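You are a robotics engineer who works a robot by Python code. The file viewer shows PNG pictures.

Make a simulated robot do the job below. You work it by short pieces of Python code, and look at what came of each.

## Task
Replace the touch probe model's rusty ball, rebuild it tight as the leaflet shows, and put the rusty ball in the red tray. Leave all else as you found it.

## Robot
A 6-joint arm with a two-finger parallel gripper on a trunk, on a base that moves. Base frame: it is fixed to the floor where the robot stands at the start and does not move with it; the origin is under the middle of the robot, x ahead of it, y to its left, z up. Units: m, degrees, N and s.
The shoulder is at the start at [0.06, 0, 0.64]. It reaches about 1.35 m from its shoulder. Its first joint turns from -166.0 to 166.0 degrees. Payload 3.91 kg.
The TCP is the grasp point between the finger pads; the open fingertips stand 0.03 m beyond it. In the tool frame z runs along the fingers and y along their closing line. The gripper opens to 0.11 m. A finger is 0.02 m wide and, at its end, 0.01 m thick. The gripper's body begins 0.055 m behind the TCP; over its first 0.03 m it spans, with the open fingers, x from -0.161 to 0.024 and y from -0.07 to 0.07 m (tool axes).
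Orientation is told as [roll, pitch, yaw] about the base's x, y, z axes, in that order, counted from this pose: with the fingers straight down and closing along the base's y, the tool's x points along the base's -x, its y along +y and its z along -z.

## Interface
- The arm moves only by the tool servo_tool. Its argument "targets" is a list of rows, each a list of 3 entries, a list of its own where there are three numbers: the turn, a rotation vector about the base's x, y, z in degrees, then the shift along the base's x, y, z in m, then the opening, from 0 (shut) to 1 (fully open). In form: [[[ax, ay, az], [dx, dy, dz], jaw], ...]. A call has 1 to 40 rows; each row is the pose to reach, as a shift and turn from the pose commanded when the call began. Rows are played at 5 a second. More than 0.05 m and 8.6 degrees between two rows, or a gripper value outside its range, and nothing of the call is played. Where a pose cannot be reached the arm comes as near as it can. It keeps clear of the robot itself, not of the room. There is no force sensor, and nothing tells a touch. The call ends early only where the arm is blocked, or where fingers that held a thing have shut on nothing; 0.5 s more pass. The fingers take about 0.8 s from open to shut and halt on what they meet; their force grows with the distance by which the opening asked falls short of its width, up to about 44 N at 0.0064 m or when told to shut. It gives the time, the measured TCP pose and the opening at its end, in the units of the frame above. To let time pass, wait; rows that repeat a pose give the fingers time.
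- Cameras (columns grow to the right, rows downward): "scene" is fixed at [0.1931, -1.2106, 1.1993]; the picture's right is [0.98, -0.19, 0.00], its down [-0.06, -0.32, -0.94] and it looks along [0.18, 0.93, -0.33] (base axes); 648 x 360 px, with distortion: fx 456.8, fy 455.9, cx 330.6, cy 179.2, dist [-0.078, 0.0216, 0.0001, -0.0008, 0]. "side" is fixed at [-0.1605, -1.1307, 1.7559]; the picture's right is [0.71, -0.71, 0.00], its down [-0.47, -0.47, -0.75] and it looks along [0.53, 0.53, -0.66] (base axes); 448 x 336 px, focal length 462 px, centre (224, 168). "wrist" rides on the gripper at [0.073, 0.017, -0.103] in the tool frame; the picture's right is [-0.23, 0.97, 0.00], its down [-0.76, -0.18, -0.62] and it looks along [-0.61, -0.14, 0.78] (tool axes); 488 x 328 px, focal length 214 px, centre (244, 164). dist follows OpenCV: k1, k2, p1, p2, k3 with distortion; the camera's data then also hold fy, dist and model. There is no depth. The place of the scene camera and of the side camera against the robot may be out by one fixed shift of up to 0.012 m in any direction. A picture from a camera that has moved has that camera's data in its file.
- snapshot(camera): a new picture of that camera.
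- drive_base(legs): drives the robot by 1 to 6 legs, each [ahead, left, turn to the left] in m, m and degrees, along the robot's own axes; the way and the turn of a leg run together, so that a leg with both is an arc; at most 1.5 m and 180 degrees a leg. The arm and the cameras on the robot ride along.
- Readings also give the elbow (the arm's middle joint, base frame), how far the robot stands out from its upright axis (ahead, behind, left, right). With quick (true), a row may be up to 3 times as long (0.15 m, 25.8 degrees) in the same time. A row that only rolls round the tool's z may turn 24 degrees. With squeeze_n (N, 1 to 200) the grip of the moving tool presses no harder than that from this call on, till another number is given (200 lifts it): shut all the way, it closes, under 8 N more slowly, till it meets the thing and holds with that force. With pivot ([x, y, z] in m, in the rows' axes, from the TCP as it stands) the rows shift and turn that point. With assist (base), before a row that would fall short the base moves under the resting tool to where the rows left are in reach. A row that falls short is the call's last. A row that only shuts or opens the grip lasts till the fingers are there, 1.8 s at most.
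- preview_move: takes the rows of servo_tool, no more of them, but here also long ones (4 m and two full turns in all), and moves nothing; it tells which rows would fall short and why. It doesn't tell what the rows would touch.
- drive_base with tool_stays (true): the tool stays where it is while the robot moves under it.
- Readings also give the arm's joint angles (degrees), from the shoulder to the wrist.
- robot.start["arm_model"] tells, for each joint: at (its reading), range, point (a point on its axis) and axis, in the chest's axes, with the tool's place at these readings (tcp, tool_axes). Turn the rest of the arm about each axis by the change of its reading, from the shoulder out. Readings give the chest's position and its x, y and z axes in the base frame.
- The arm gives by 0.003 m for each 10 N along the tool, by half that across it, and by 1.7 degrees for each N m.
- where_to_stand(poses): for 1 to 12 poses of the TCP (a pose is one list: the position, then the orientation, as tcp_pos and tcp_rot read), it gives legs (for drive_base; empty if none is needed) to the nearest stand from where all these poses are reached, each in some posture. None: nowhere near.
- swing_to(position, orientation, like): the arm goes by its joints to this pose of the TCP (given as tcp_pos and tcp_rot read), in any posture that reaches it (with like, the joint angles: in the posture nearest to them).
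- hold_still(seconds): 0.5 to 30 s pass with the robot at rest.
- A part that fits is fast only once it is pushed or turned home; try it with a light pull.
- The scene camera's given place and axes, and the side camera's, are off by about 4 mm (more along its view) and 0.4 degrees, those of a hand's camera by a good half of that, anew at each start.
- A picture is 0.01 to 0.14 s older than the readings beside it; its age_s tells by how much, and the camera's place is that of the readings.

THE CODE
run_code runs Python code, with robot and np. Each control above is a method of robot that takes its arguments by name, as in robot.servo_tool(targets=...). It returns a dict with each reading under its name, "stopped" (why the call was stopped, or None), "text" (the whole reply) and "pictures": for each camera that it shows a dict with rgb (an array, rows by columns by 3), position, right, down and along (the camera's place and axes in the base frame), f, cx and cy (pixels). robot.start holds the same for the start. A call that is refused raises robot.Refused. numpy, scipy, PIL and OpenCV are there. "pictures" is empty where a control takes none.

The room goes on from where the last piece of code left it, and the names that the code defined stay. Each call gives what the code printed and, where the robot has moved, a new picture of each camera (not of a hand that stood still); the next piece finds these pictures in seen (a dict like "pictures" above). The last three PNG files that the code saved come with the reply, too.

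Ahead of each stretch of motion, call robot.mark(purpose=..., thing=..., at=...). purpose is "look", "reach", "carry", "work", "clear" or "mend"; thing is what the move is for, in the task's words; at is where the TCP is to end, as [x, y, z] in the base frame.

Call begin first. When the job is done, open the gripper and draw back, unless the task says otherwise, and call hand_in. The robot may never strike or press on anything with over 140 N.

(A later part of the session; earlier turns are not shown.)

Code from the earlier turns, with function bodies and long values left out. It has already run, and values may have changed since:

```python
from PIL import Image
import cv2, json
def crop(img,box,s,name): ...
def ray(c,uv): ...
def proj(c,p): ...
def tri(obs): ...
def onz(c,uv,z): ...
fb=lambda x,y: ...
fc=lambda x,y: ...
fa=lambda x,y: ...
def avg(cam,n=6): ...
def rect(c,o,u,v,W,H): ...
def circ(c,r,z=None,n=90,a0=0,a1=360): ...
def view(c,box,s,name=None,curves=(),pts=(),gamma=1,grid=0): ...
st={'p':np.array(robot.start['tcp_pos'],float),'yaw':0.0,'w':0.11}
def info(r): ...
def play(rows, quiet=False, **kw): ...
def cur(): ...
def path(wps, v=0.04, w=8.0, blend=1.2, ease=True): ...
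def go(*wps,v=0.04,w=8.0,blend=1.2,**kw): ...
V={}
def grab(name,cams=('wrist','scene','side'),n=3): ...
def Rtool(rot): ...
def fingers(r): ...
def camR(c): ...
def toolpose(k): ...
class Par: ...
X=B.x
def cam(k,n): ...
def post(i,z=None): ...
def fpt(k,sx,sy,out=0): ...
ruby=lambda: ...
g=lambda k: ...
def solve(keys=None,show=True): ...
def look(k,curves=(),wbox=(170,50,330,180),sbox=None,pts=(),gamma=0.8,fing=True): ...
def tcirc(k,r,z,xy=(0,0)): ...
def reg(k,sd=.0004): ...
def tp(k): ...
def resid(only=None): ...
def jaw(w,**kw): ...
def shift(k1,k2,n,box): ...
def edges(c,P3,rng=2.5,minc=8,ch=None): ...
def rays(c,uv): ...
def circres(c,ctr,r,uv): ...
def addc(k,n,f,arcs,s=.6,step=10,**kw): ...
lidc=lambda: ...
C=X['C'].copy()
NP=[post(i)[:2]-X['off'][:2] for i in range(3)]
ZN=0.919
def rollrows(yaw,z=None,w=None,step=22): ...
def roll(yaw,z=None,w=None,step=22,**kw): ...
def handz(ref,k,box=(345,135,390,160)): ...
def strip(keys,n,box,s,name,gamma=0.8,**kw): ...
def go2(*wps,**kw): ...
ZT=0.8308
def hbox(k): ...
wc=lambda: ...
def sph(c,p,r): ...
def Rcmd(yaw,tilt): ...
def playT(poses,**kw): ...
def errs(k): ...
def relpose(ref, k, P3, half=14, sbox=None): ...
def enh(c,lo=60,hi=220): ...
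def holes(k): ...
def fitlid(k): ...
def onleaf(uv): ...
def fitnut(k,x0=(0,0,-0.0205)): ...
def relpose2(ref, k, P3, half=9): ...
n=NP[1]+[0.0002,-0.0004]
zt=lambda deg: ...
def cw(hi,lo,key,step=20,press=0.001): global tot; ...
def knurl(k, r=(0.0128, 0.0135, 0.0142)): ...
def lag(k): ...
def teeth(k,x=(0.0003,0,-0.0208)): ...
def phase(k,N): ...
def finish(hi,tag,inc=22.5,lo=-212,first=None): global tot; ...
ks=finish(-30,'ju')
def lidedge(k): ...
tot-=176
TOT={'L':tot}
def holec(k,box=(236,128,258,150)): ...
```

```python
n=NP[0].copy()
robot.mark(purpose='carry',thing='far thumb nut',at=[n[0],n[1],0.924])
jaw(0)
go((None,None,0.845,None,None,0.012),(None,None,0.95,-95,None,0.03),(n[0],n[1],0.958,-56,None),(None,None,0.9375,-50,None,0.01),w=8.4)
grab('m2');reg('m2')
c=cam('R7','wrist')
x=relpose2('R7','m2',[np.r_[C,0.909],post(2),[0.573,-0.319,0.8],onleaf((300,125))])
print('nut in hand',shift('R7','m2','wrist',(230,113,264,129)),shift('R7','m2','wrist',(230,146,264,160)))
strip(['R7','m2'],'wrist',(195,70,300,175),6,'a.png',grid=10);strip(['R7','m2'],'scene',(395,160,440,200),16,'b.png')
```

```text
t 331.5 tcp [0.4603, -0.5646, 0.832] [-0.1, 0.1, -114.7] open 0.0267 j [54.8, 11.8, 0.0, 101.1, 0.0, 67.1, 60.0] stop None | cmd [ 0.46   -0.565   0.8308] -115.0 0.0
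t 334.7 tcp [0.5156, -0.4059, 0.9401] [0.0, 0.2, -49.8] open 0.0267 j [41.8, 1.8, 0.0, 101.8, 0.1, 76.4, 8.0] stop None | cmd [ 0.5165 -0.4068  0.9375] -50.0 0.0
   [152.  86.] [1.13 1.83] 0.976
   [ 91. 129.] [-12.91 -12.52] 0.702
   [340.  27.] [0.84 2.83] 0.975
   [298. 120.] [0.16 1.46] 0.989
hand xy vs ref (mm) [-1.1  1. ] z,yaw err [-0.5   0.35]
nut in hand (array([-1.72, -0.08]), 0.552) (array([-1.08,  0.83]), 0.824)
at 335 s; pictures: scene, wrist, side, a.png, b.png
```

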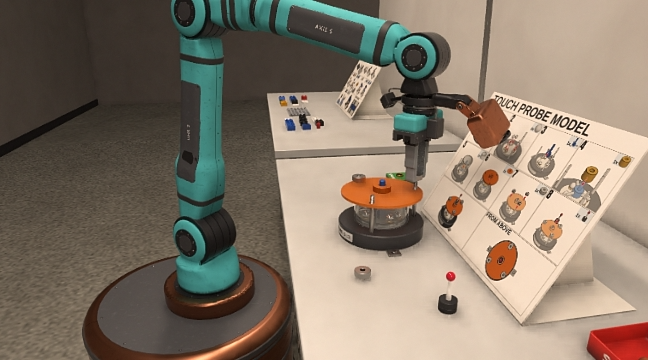

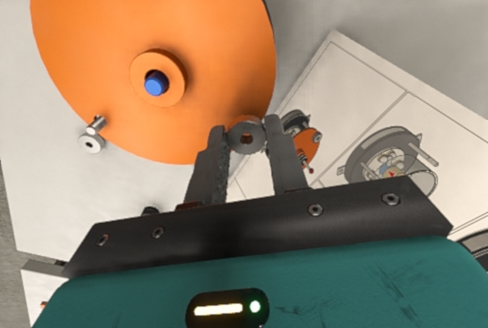

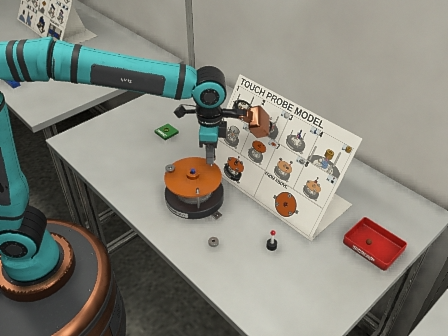

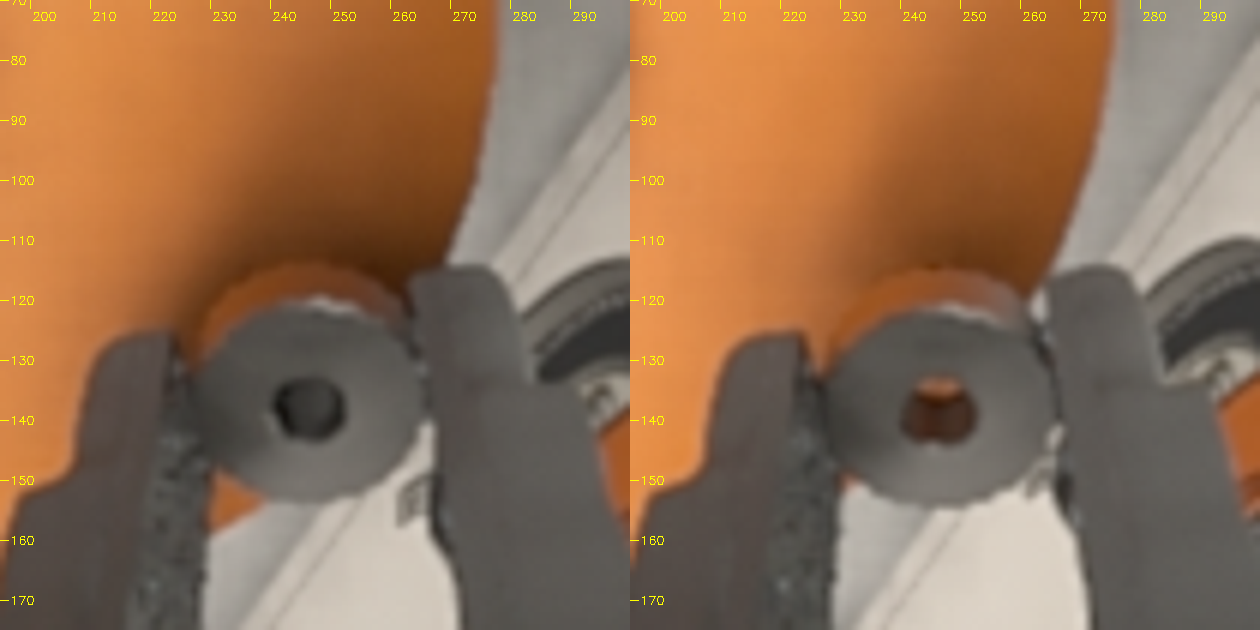

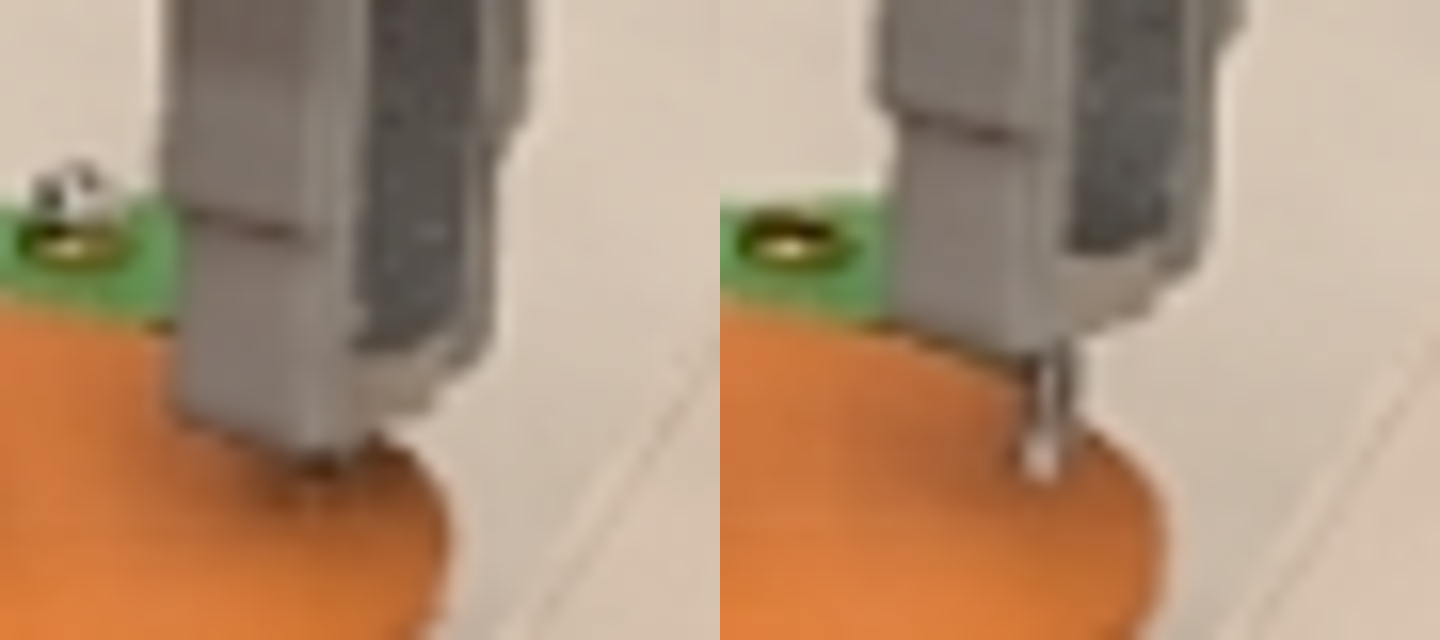

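```python
go((n[0]+0.0007,n[1]-0.0006,0.9355,None,None,0.003),(None,None,0.9255,None,None,0.003))
grab('m3');hz=handz('R7','m3',hbox('R7'));print(hz)
if hz[0]<0.9265:
    n=NP[0]+[0.0004,-0.0004]
    robot.mark(purpose='work',thing='far thumb nut: screw down',at=[n[0],n[1],0.92])
    go((n[0],n[1],zt(0)-0.0018,None,None,0.003),blend=0.5);grab('m4');print(handz('m3','m4',hbox('m3')))
    strip(['R7','m3','m4','R6'],'wrist',(220,108,275,163),7,'a.png',gamma=.6)
```

```text
t 336.3 tcp [0.5172, -0.4079, 0.9278] [0.0, 0.1, -49.8] open 0.0267 j [41.8, 2.1, 0.0, 102.8, 0.1, 75.1, 8.0] stop None | cmd [ 0.5172 -0.4074  0.9255] -50.0 0.0
(np.float64(0.9248497927047759), 0.997)
t 337.0 tcp [0.5174, -0.4064, 0.9255] [0.0, 0.1, -49.8] open 0.0267 j [41.8, 2.1, 0.0, 103.0, 0.1, 74.8, 8.0] stop None | cmd [ 0.5169 -0.4072  0.921 ] -50.0 0.0
(np.float64(0.9232734315768373), 0.988)
at 337 s; pictures: scene, wrist, side, a.png
```

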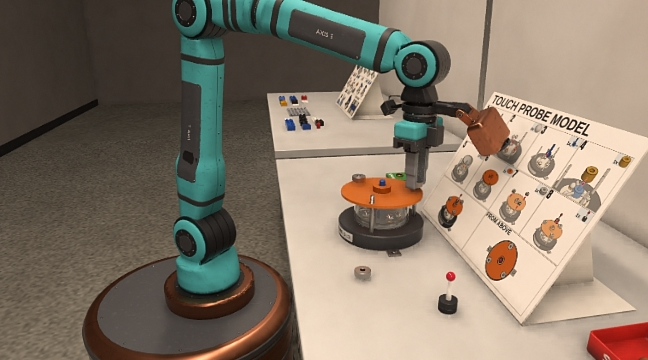

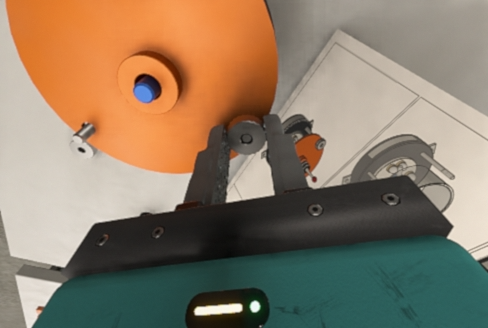

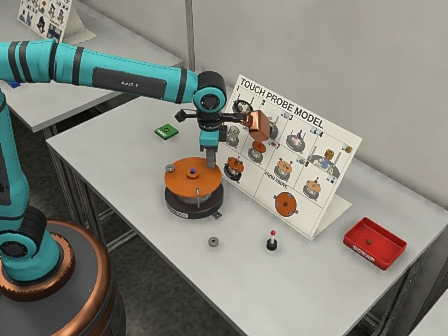

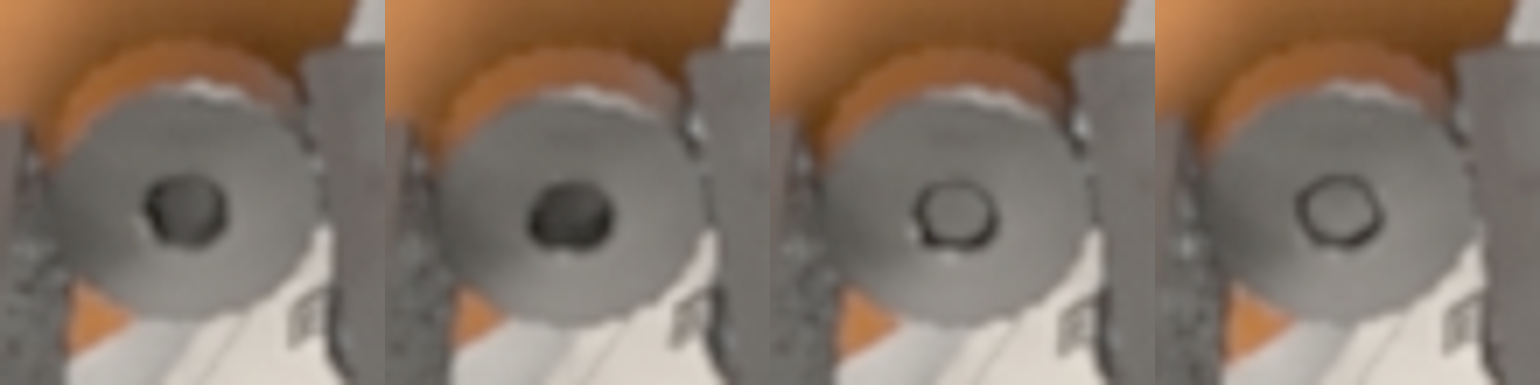

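```python
roll(-210,z=zt(160)-0.0018,step=14,quiet=True);tot=160
for i in range(5): cw(-50,-210,'mm%d'%i)
cw(-50,-160,'mm5',step=15)
for k in('jv','mm4','mm5'): print(k,lidedge(k),lag(k))
strip(['mm0s','mm2s','mm4s','mm5s','R1'],'wrist',(220,108,275,163),5.6,'a.png',gamma=.6);strip(['s1','mm5'],'scene',(335,165,430,235),8,'b.png');strip(['r1','mm5'],'wrist',(226,116,268,160),16,'c.png')
```

```text
mm0 tot 320 [0.5164, -0.407, 0.9239] [0.2, 0.0, 149.9] yaw lag -0.1 0.0261
mm1 tot 480 [0.5178, -0.4085, 0.9225] [0.0, 0.1, 150.2] yaw lag 0.2 0.0265
mm2 tot 640 [0.5168, -0.4065, 0.9226] [0.2, 0.2, 150.2] yaw lag 0.2 0.0266
mm3 tot 800 [0.5176, -0.4075, 0.9217] [0.2, 0.2, 150.2] yaw lag 0.2 0.0261
mm4 tot 960 [0.517, -0.408, 0.9222] [0.1, 0.1, 150.0] yaw lag 0.0 0.0264
mm5 tot 1070 [0.5168, -0.4058, 0.9221] [0.0, -0.1, -159.8] yaw lag 0.2 0.0267
jv [205.36 208.92 207.95] [np.float64(0.02), 0.0]
mm4 [205.33 208.94 207.95] [np.float64(-0.07), 0.0]
mm5 [205.31 208.96 207.96] [np.float64(0.23), 0.2]
at 379 s; pictures: scene, wrist, side, a.png, b.png, c.png
```

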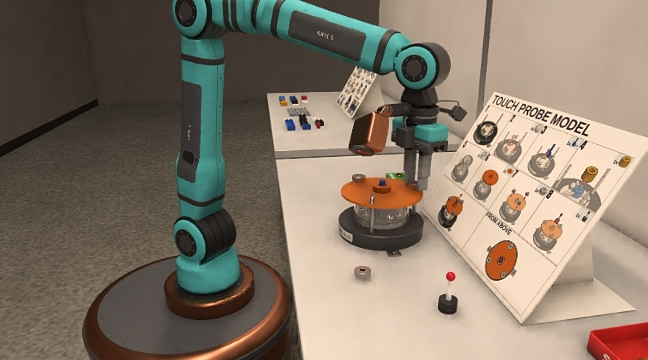

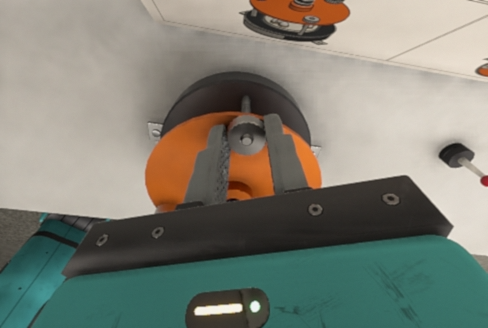

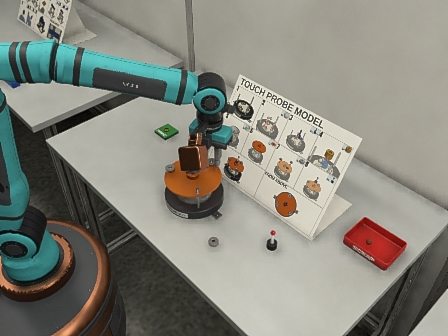

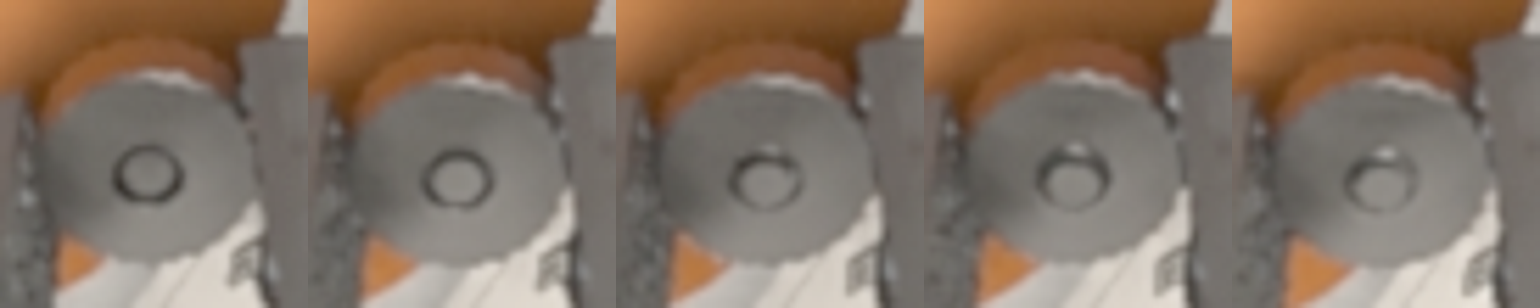

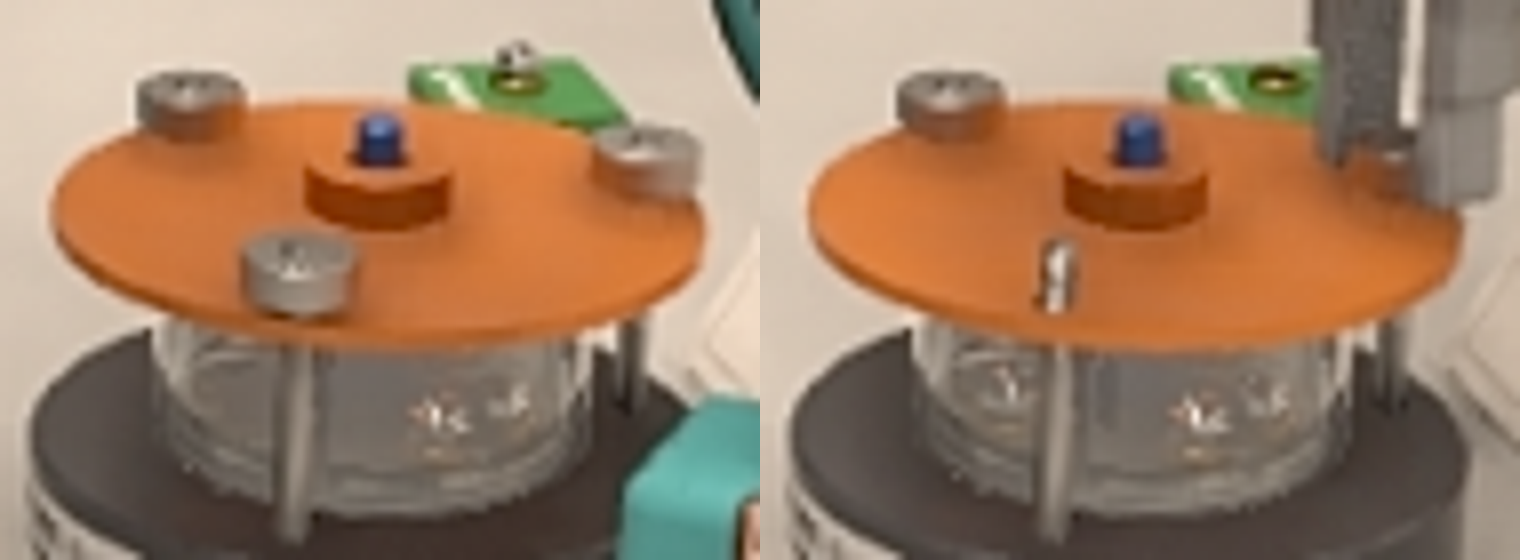

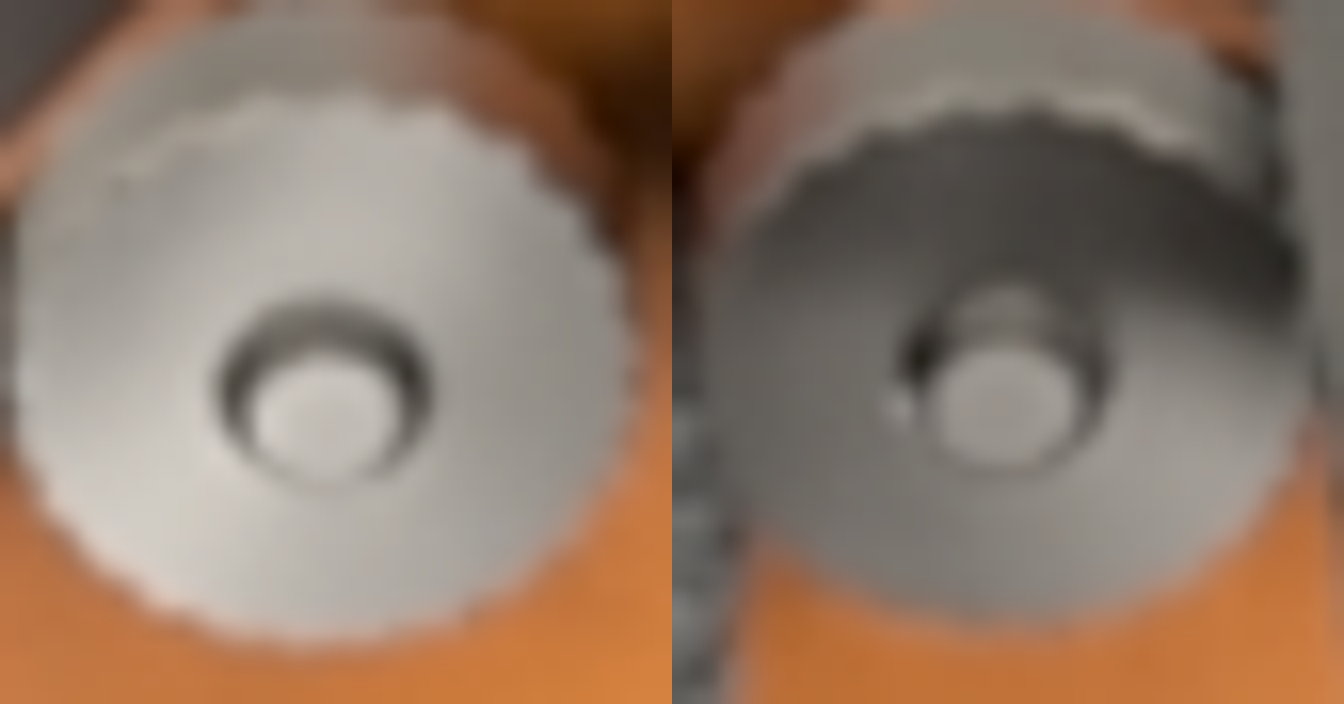

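```python
TOT['R']=tot
robot.mark(purpose='clear',thing='far thumb nut',at=[n[0],n[1],0.96])
play([[n[0],n[1],ZN,st['yaw'],0.038]],quiet=True)
robot.mark(purpose='reach',thing='near thumb nut',at=[0.37,-0.565,0.833])
go((None,None,0.94,None,None,0.012),(None,None,0.965,-155,0.04,0.02),(0.38,-0.555,0.96,-125,None),(0.37,-0.565,0.90,-112,None),(0.3697,-0.565,0.845,-105,None,0.03),(None,None,ZT,None,None,0.008),w=8.4)
grab('o1');reg('o1');h=holec('o1');print(h)
e=onz(cam('o1','wrist'),h,tp('o1')[0][2]-0.0205)-tp('o1')[0];print(e)
strip(['p2','o1'],'wrist',(195,90,300,175),6,'c.png')
```

```text
t 383.1 tcp [0.3704, -0.5637, 0.8331] [0.2, 0.1, -104.9] open 0.0407 j [61.4, 7.3, 0.0, 106.9, 0.3, 65.6, 43.4] stop None | cmd [ 0.3697 -0.565   0.8308] -105.0 0.04
[247.45 140.25]
[ 0.0002 -0.0013 -0.0205]
at 383 s; pictures: scene, wrist, side, c.png
```

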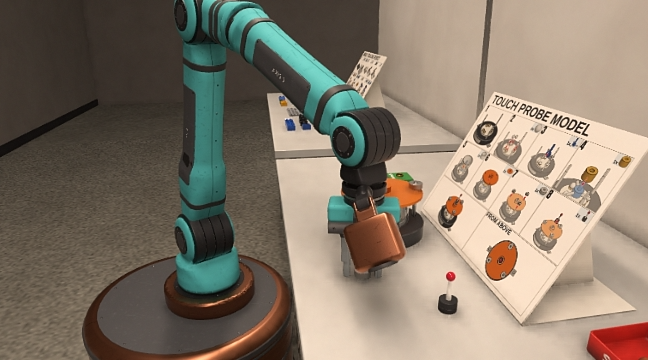

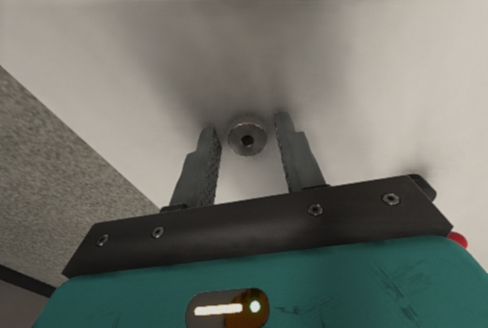

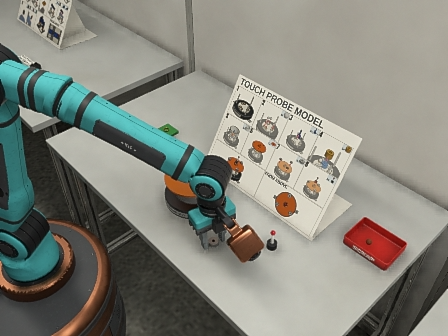

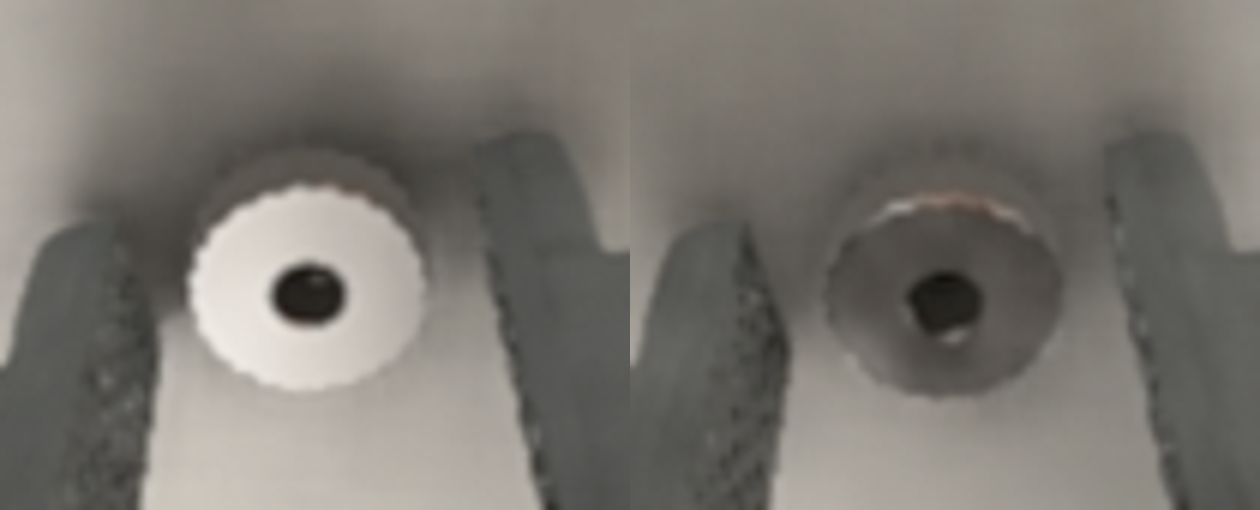

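```python
n=NP[2].copy()
robot.mark(purpose='carry',thing='near thumb nut',at=[n[0],n[1],0.924])
play([[0.3699,-0.5662,ZT,-105,0.034],[0.3699,-0.5662,ZT,-105,0.0]])
go((None,None,0.845,None,None,0.012),(None,None,0.95,-90,None,0.03),(n[0]+0.0003,n[1]-0.0005,0.958,-73,None),(None,None,0.9375,-70,None,0.01),w=8.4)
grab('o2');reg('o2')
c=cam('o2','wrist');q=proj(c,np.r_[C,X['zs']]);print(q)
view(c,(90,0,300,175),6,'a.png',[circ(C,0.0045,X['zs'][0]),circ(C,0.0797,0.8868),tcirc('o2',0.0135,0.0205),tcirc('o2',0.0043,0.0205)],gamma=.8,grid=10)
view(cam('o2','scene'),(350,175,395,215),18,'b.png',gamma=.8);
```

```text
t 383.8 tcp [0.3692, -0.5639, 0.8335] [0.1, 0.1, -104.9] open 0.0267 j [61.4, 7.3, 0.0, 106.8, 0.3, 65.7, 43.4] stop None | cmd [ 0.3699 -0.5662  0.8308] -105.0 0.0
t 386.7 tcp [0.4131, -0.4614, 0.9398] [0.1, 0.2, -69.9] open 0.0267 j [52.7, -1.0, 0.0, 105.0, 0.1, 76.1, 17.2] stop None | cmd [ 0.4129 -0.4624  0.9375] -70.0 0.0
[322.7772  49.158 ]
at 387 s; pictures: scene, wrist, side, a.png, b.png
```

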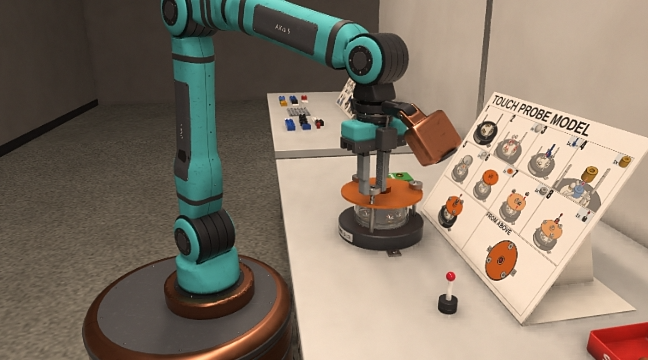

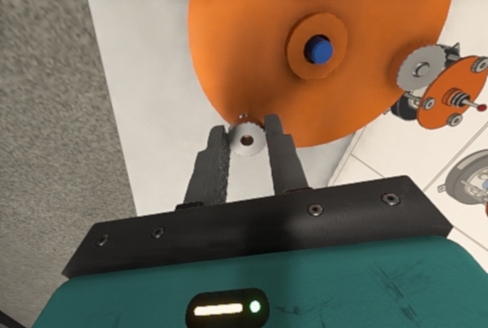

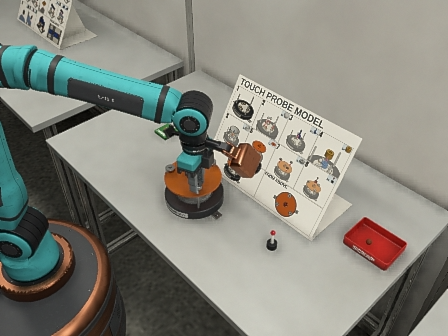

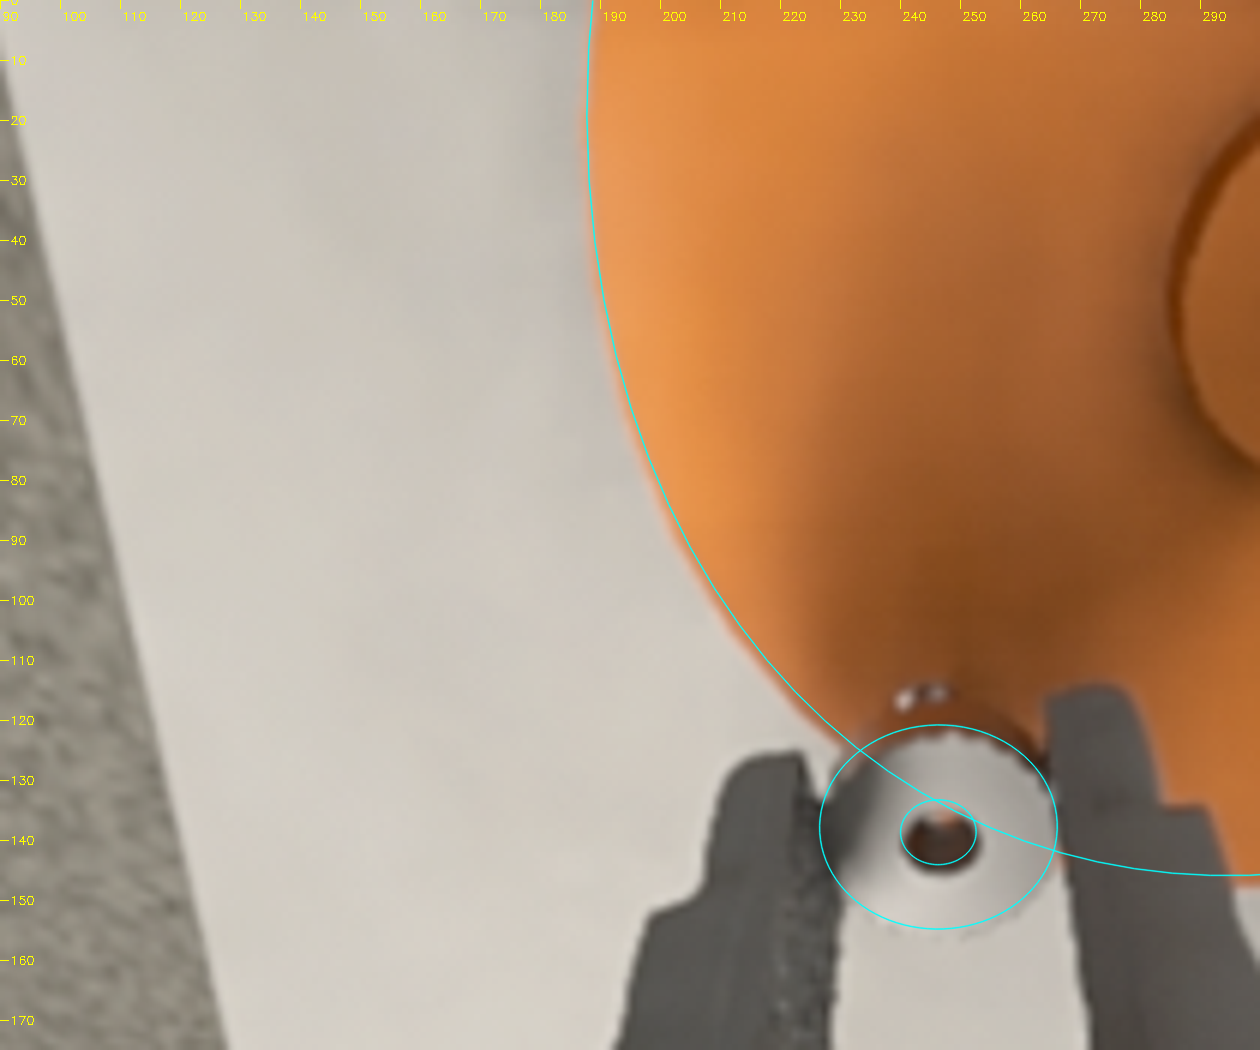

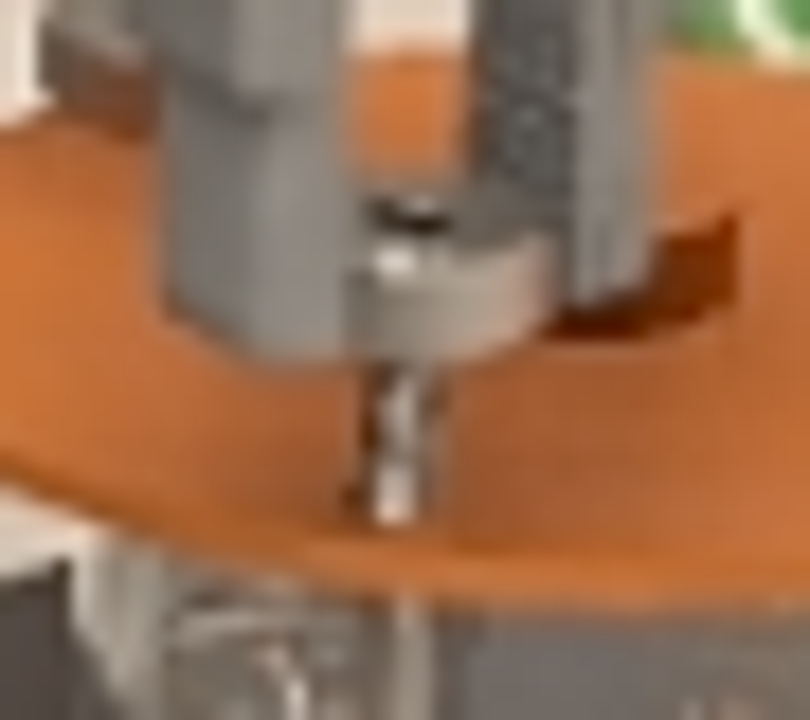

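```python
c=cam('o2','wrist')
Image.fromarray(np.hstack([view(c,(300,28,345,73),14,None,[circ(C,0.0045,X['zs'][0])],[np.r_[C,X['zs']]],.8,10),view(c,(400,48,445,93),14,None,[circ(post(0),0.003,X['zp'][0])],[post(0)],.8,10)])).save('a.png')
view(c,(222,108,272,160),16,'b.png',[],[],.7,10);print(tp('o2')[0],post(2))
```

```text
[ 0.413  -0.4623  0.939 ] [ 0.4127 -0.4618  0.901 ]
at 387 s; pictures: a.png, b.png
```

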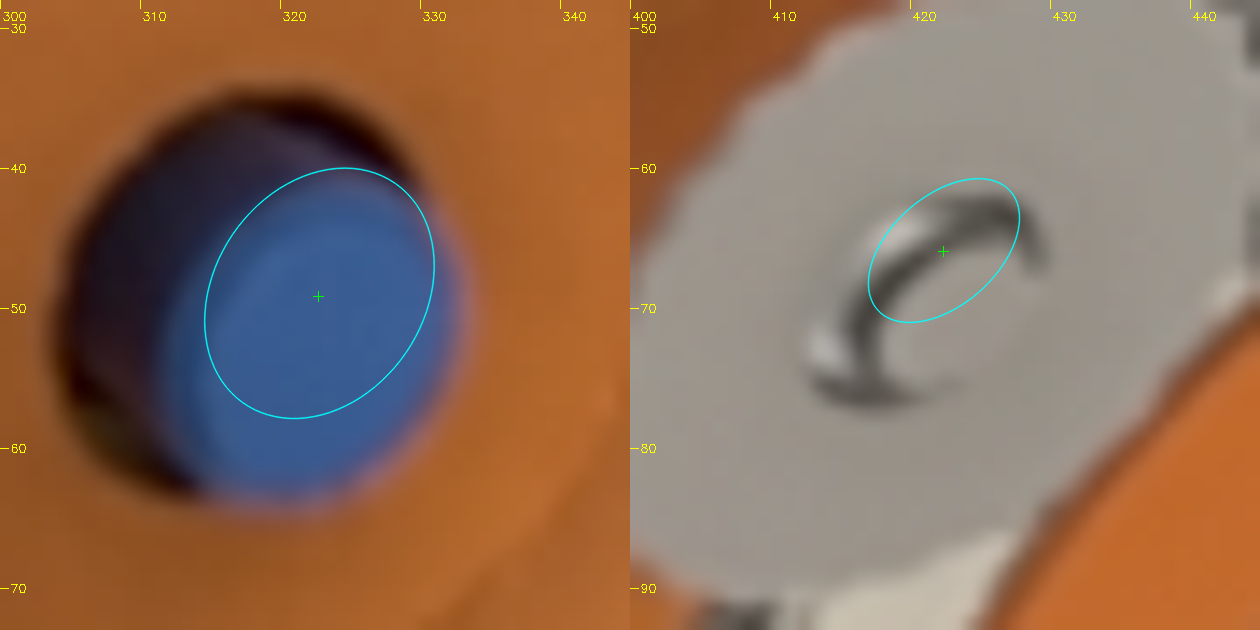

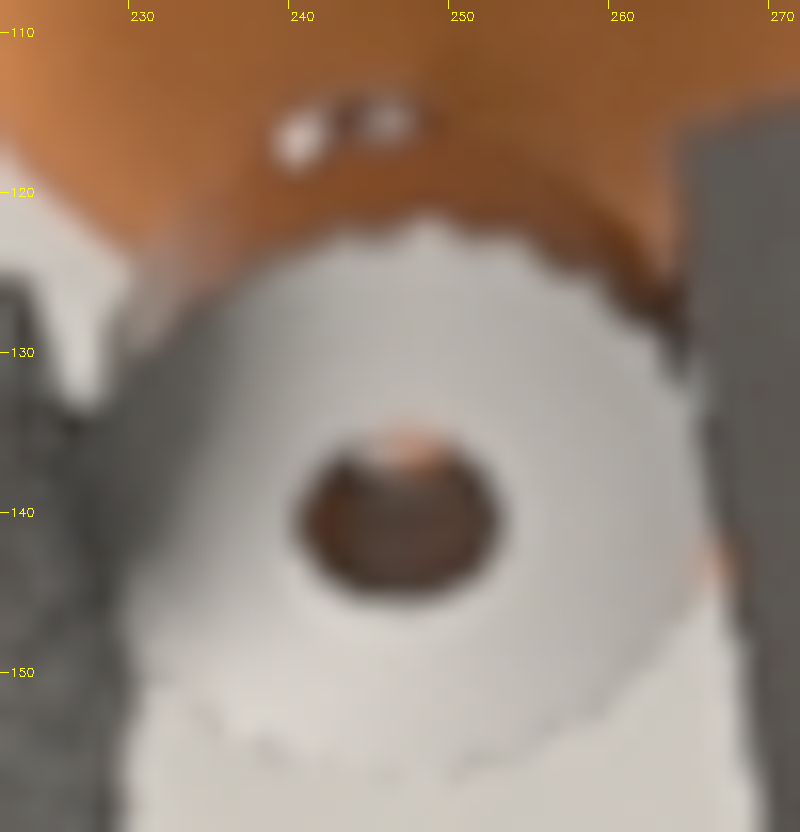

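```python
e1=onz(c,(322.8,52.6),X['zs'][0])[:2]-C;e2=onz(c,(423.2,70.3),X['zp'][0])[:2]-post(0)[:2]
nutp=onz(c,(247.0,140.1),tp('o2')[0][2]-0.0205)[:2]-(e1+e2)/2
err=nutp-post(2)[:2];print(e1,e2,err)
corr=np.clip(-err*0.8,-0.001,0.001);q=st['p'][:2]+corr
go((q[0],q[1],0.9355,None,None,0.003),(None,None,0.9255,None,None,0.003))
grab('o3');hz=handz('o2','o3',hbox('o2'));print(hz)
if hz[0]<0.9268:
    robot.mark(purpose='work',thing='near thumb nut: screw tight',at=[n[0],n[1],0.92])
    go((None,None,zt(0)-0.0018,None,None,0.003),blend=0.5);grab('o4');print(handz('o3','o4',hbox('o3')))
    strip(['o2','o3','o4','j5'],'wrist',(220,108,275,163),7,'a.png',gamma=.6)
```

```text
[ 0.0006 -0.0017] [ 0.0021 -0.0023] [-0.0005  0.0006]
t 388.1 tcp [0.4134, -0.4604, 0.9291] [0.0, 0.2, -69.9] open 0.0267 j [52.6, -0.8, 0.0, 105.8, 0.0, 75.1, 17.2] stop None | cmd [ 0.4133 -0.4629  0.9255] -70.0 0.0
(np.float64(0.9258879798770568), 0.935)
t 388.8 tcp [0.413, -0.4604, 0.925] [-0.1, 0.4, -69.9] open 0.0267 j [52.7, -0.6, 0.0, 106.1, 0.1, 74.9, 17.2] stop None | cmd [ 0.4133 -0.4629  0.921 ] -70.0 0.0
(np.float64(0.9220934747725458), 0.965)
at 389 s; pictures: scene, wrist, side, a.png
```

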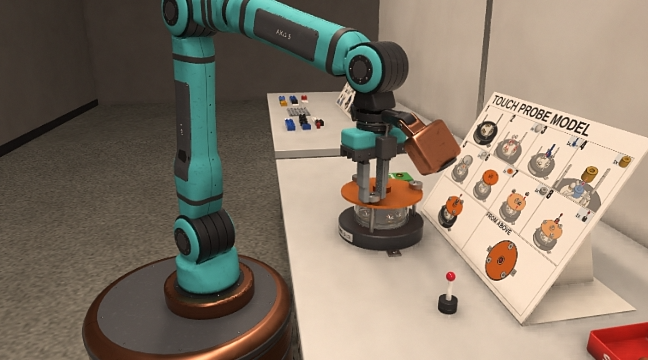

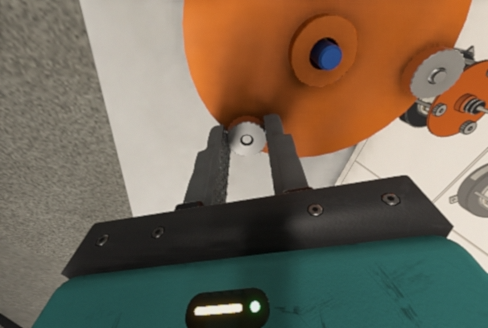

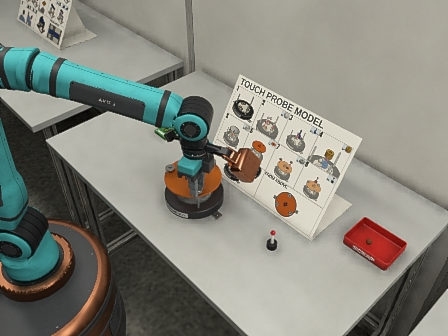

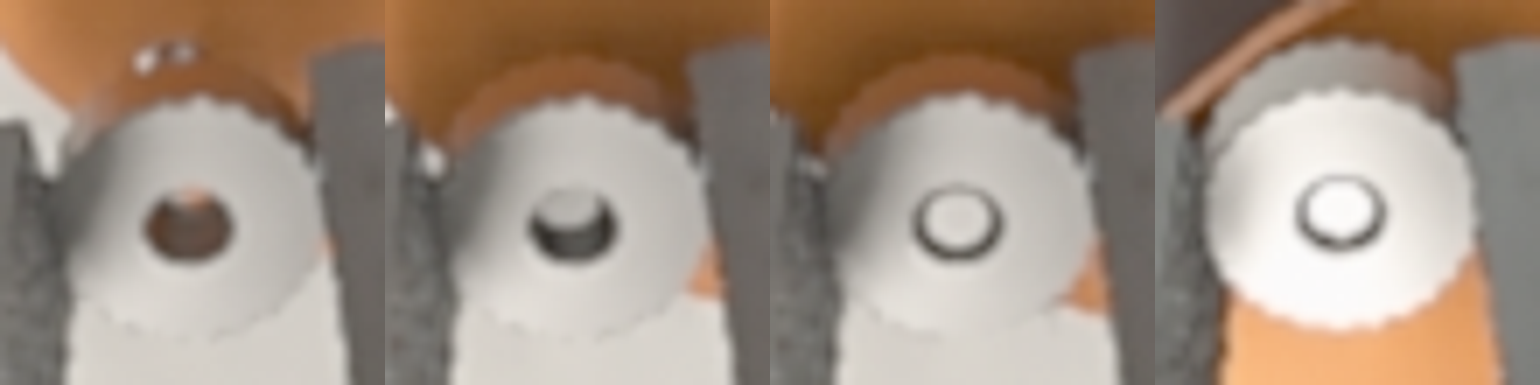

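```python
n=NP[2]+[0.0002,-0.0006]
play([[n[0],n[1],st['p'][2],-75,0]],quiet=True)
roll(-220,z=zt(150)-0.0018,step=14,quiet=True);tot=150
cw(115,-220,'oo0');cw(115,-220,'oo1');cw(115,-135,'oo2',step=18)
def snug(tag,inc=12,lo=-220,thr=0.9,nmax=8):
    global tot
    ks=[]
    while st['yaw']-inc>=lo and len(ks)<nmax:
        roll(st['yaw']-inc,step=6.5,quiet=True);tot+=inc;k=tag+str(len(ks));grab(k,('wrist','scene'));ks.append(k);L=lag(k);print(tot,L,V[k]['r']['opening'],V[k]['r']['tcp_pos'],lidedge(k))
        if np.mean(L)>thr: break
    return ks
def tee(ks):
    im=np.vstack([teeth(k) for k in ks]);Image.fromarray(np.clip(im*1.2,0,255).astype(np.uint8)).resize((1442,im.shape[0]*3)).save('a.png')
ks=snug('ot',nmax=4);tee(['oo2']+ks)
strip(['s1',ks[-1]],'scene',(335,165,430,235),8,'b.png')
```

```text
oo0 tot 485 [0.413, -0.4604, 0.9237] [0.2, -0.2, 140.2] yaw lag 0.2 0.0265
oo1 tot 820 [0.412, -0.4597, 0.9239] [0.1, -0.1, 140.0] yaw lag 0.0 0.0261
oo2 tot 1070 [0.4117, -0.4616, 0.9205] [0.2, -0.2, -135.1] yaw lag -0.1 0.0262
1082 [np.float64(0.39), 0.4] 0.0262 [0.4117, -0.4615, 0.9205] [205.25 209.13 207.9 ]
1094 [np.float64(0.31), 0.3] 0.0261 [0.4117, -0.4615, 0.9205] [205.28 209.14 207.93]
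1106 [np.float64(0.57), 0.5] 0.0261 [0.4118, -0.4614, 0.9204] [205.31 209.12 207.94]
1118 [np.float64(0.76), 0.7] 0.0261 [0.4119, -0.4613, 0.9204] [205.33 209.12 207.93]
at 426 s; pictures: scene, wrist, side, a.png, b.png
```

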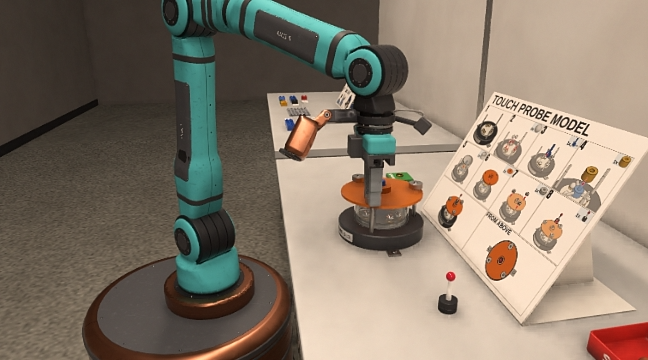

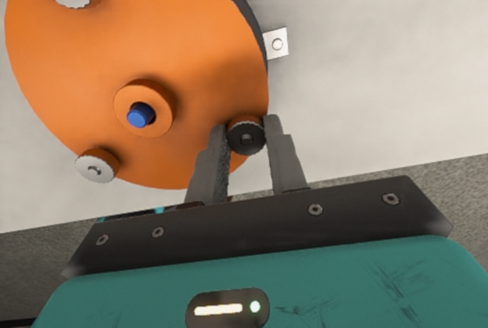

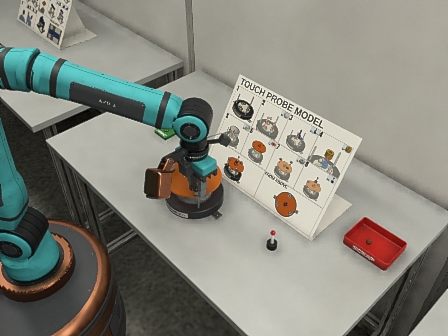

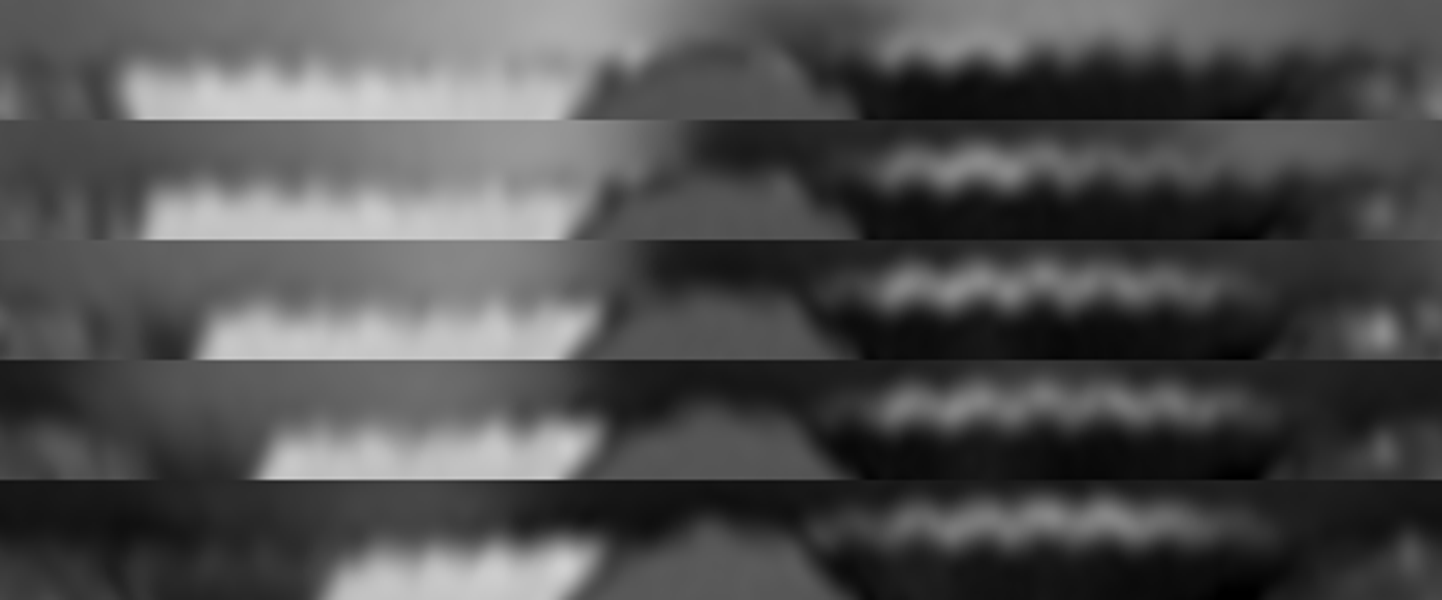

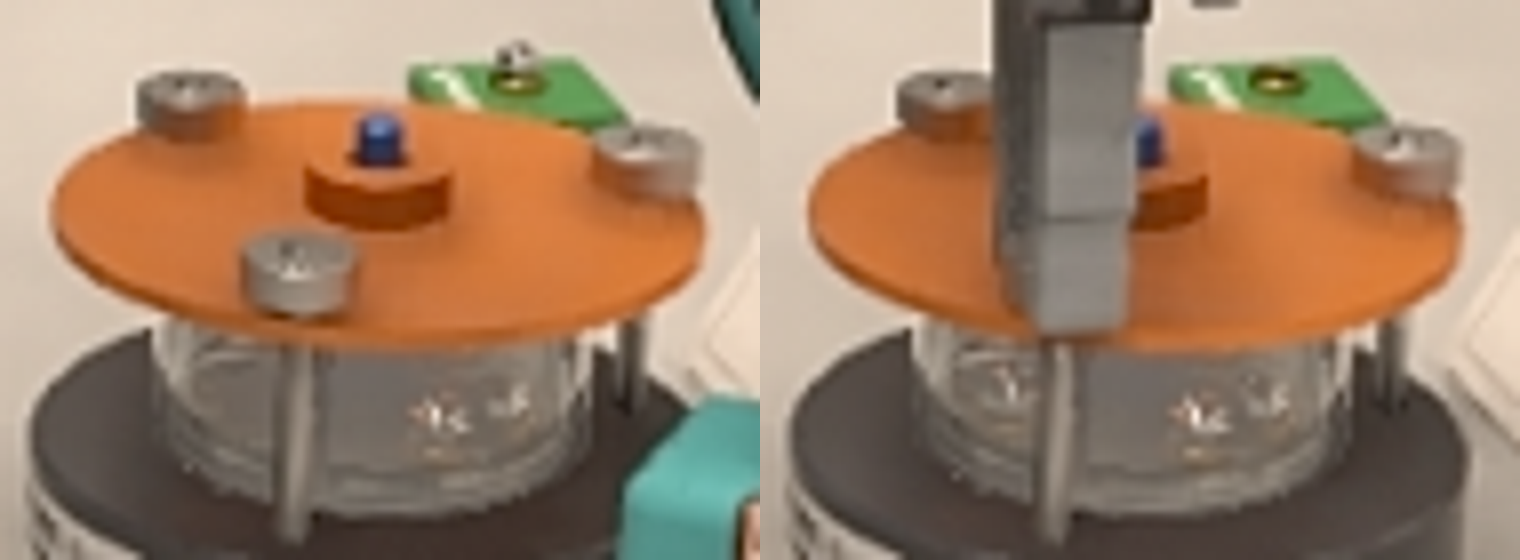

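```python
TOT['N']=tot
robot.mark(purpose='clear',thing='near thumb nut',at=[n[0],n[1],0.95])
play([[n[0],n[1],ZN,st['yaw'],0.038]],quiet=True)
n=NP[1]+[0.0002,-0.0005]
robot.mark(purpose='reach',thing='left thumb nut',at=[n[0],n[1],0.92])
go((None,None,0.956,-175,None,0.015),(n[0],n[1],0.956,-135,None),(None,None,0.935,-125,None,0.015),(None,None,ZN,None,None,0.01),w=8.4)
robot.mark(purpose='work',thing='left thumb nut: tighten',at=[n[0],n[1],0.92])
jaw(0);grab('q1');print(lag('q1'));tot=TOT['L']
roll(-125-27,step=7);tot+=27;grab('q2');print(tot,lag('q2'))
ks=snug('qt',thr=0.8,nmax=3,lo=-212);tee(['q1','q2']+ks)
strip(['s1',ks[-1]],'scene',(335,165,430,235),8,'b.png')
```

```text
t 430.5 tcp [0.4171, -0.3429, 0.9216] [0.0, -0.1, -124.7] open 0.0381 j [43.9, -8.9, 0.0, 114.7, 0.0, 74.1, 80.9] stop None | cmd [ 0.4174 -0.3446  0.919 ] -125.0 0.038
t 431.1 tcp [0.4171, -0.3433, 0.9213] [-0.1, -0.1, -124.7] open 0.0263 j [44.0, -8.8, 0.0, 114.7, 0.0, 74.1, 80.9] stop None | cmd [ 0.4174 -0.3446  0.919 ] -125.0 0.0
[np.float64(0.16), 0.3]
t 432.7 tcp [0.4176, -0.343, 0.9212] [-0.1, 0.0, -151.7] open 0.0262 j [43.9, -8.8, 0.0, 114.7, -0.1, 74.1, 107.7] stop None | cmd [ 0.4174 -0.3446  0.919 ] -152.0 0.0
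1094.5 [np.float64(0.4), 0.3]
1106.5 [np.float64(0.76), 0.8] 0.0261 [0.4173, -0.3432, 0.9212] [205.32 209.35 207.99]
1118.5 [np.float64(0.44), 0.5] 0.0261 [0.4172, -0.3433, 0.9211] [205.33 209.34 208.02]
1130.5 [np.float64(0.72), 0.7] 0.0261 [0.4171, -0.3433, 0.9211] [205.34 209.35 208.  ]
at 436 s; pictures: scene, wrist, side, a.png, b.png
```

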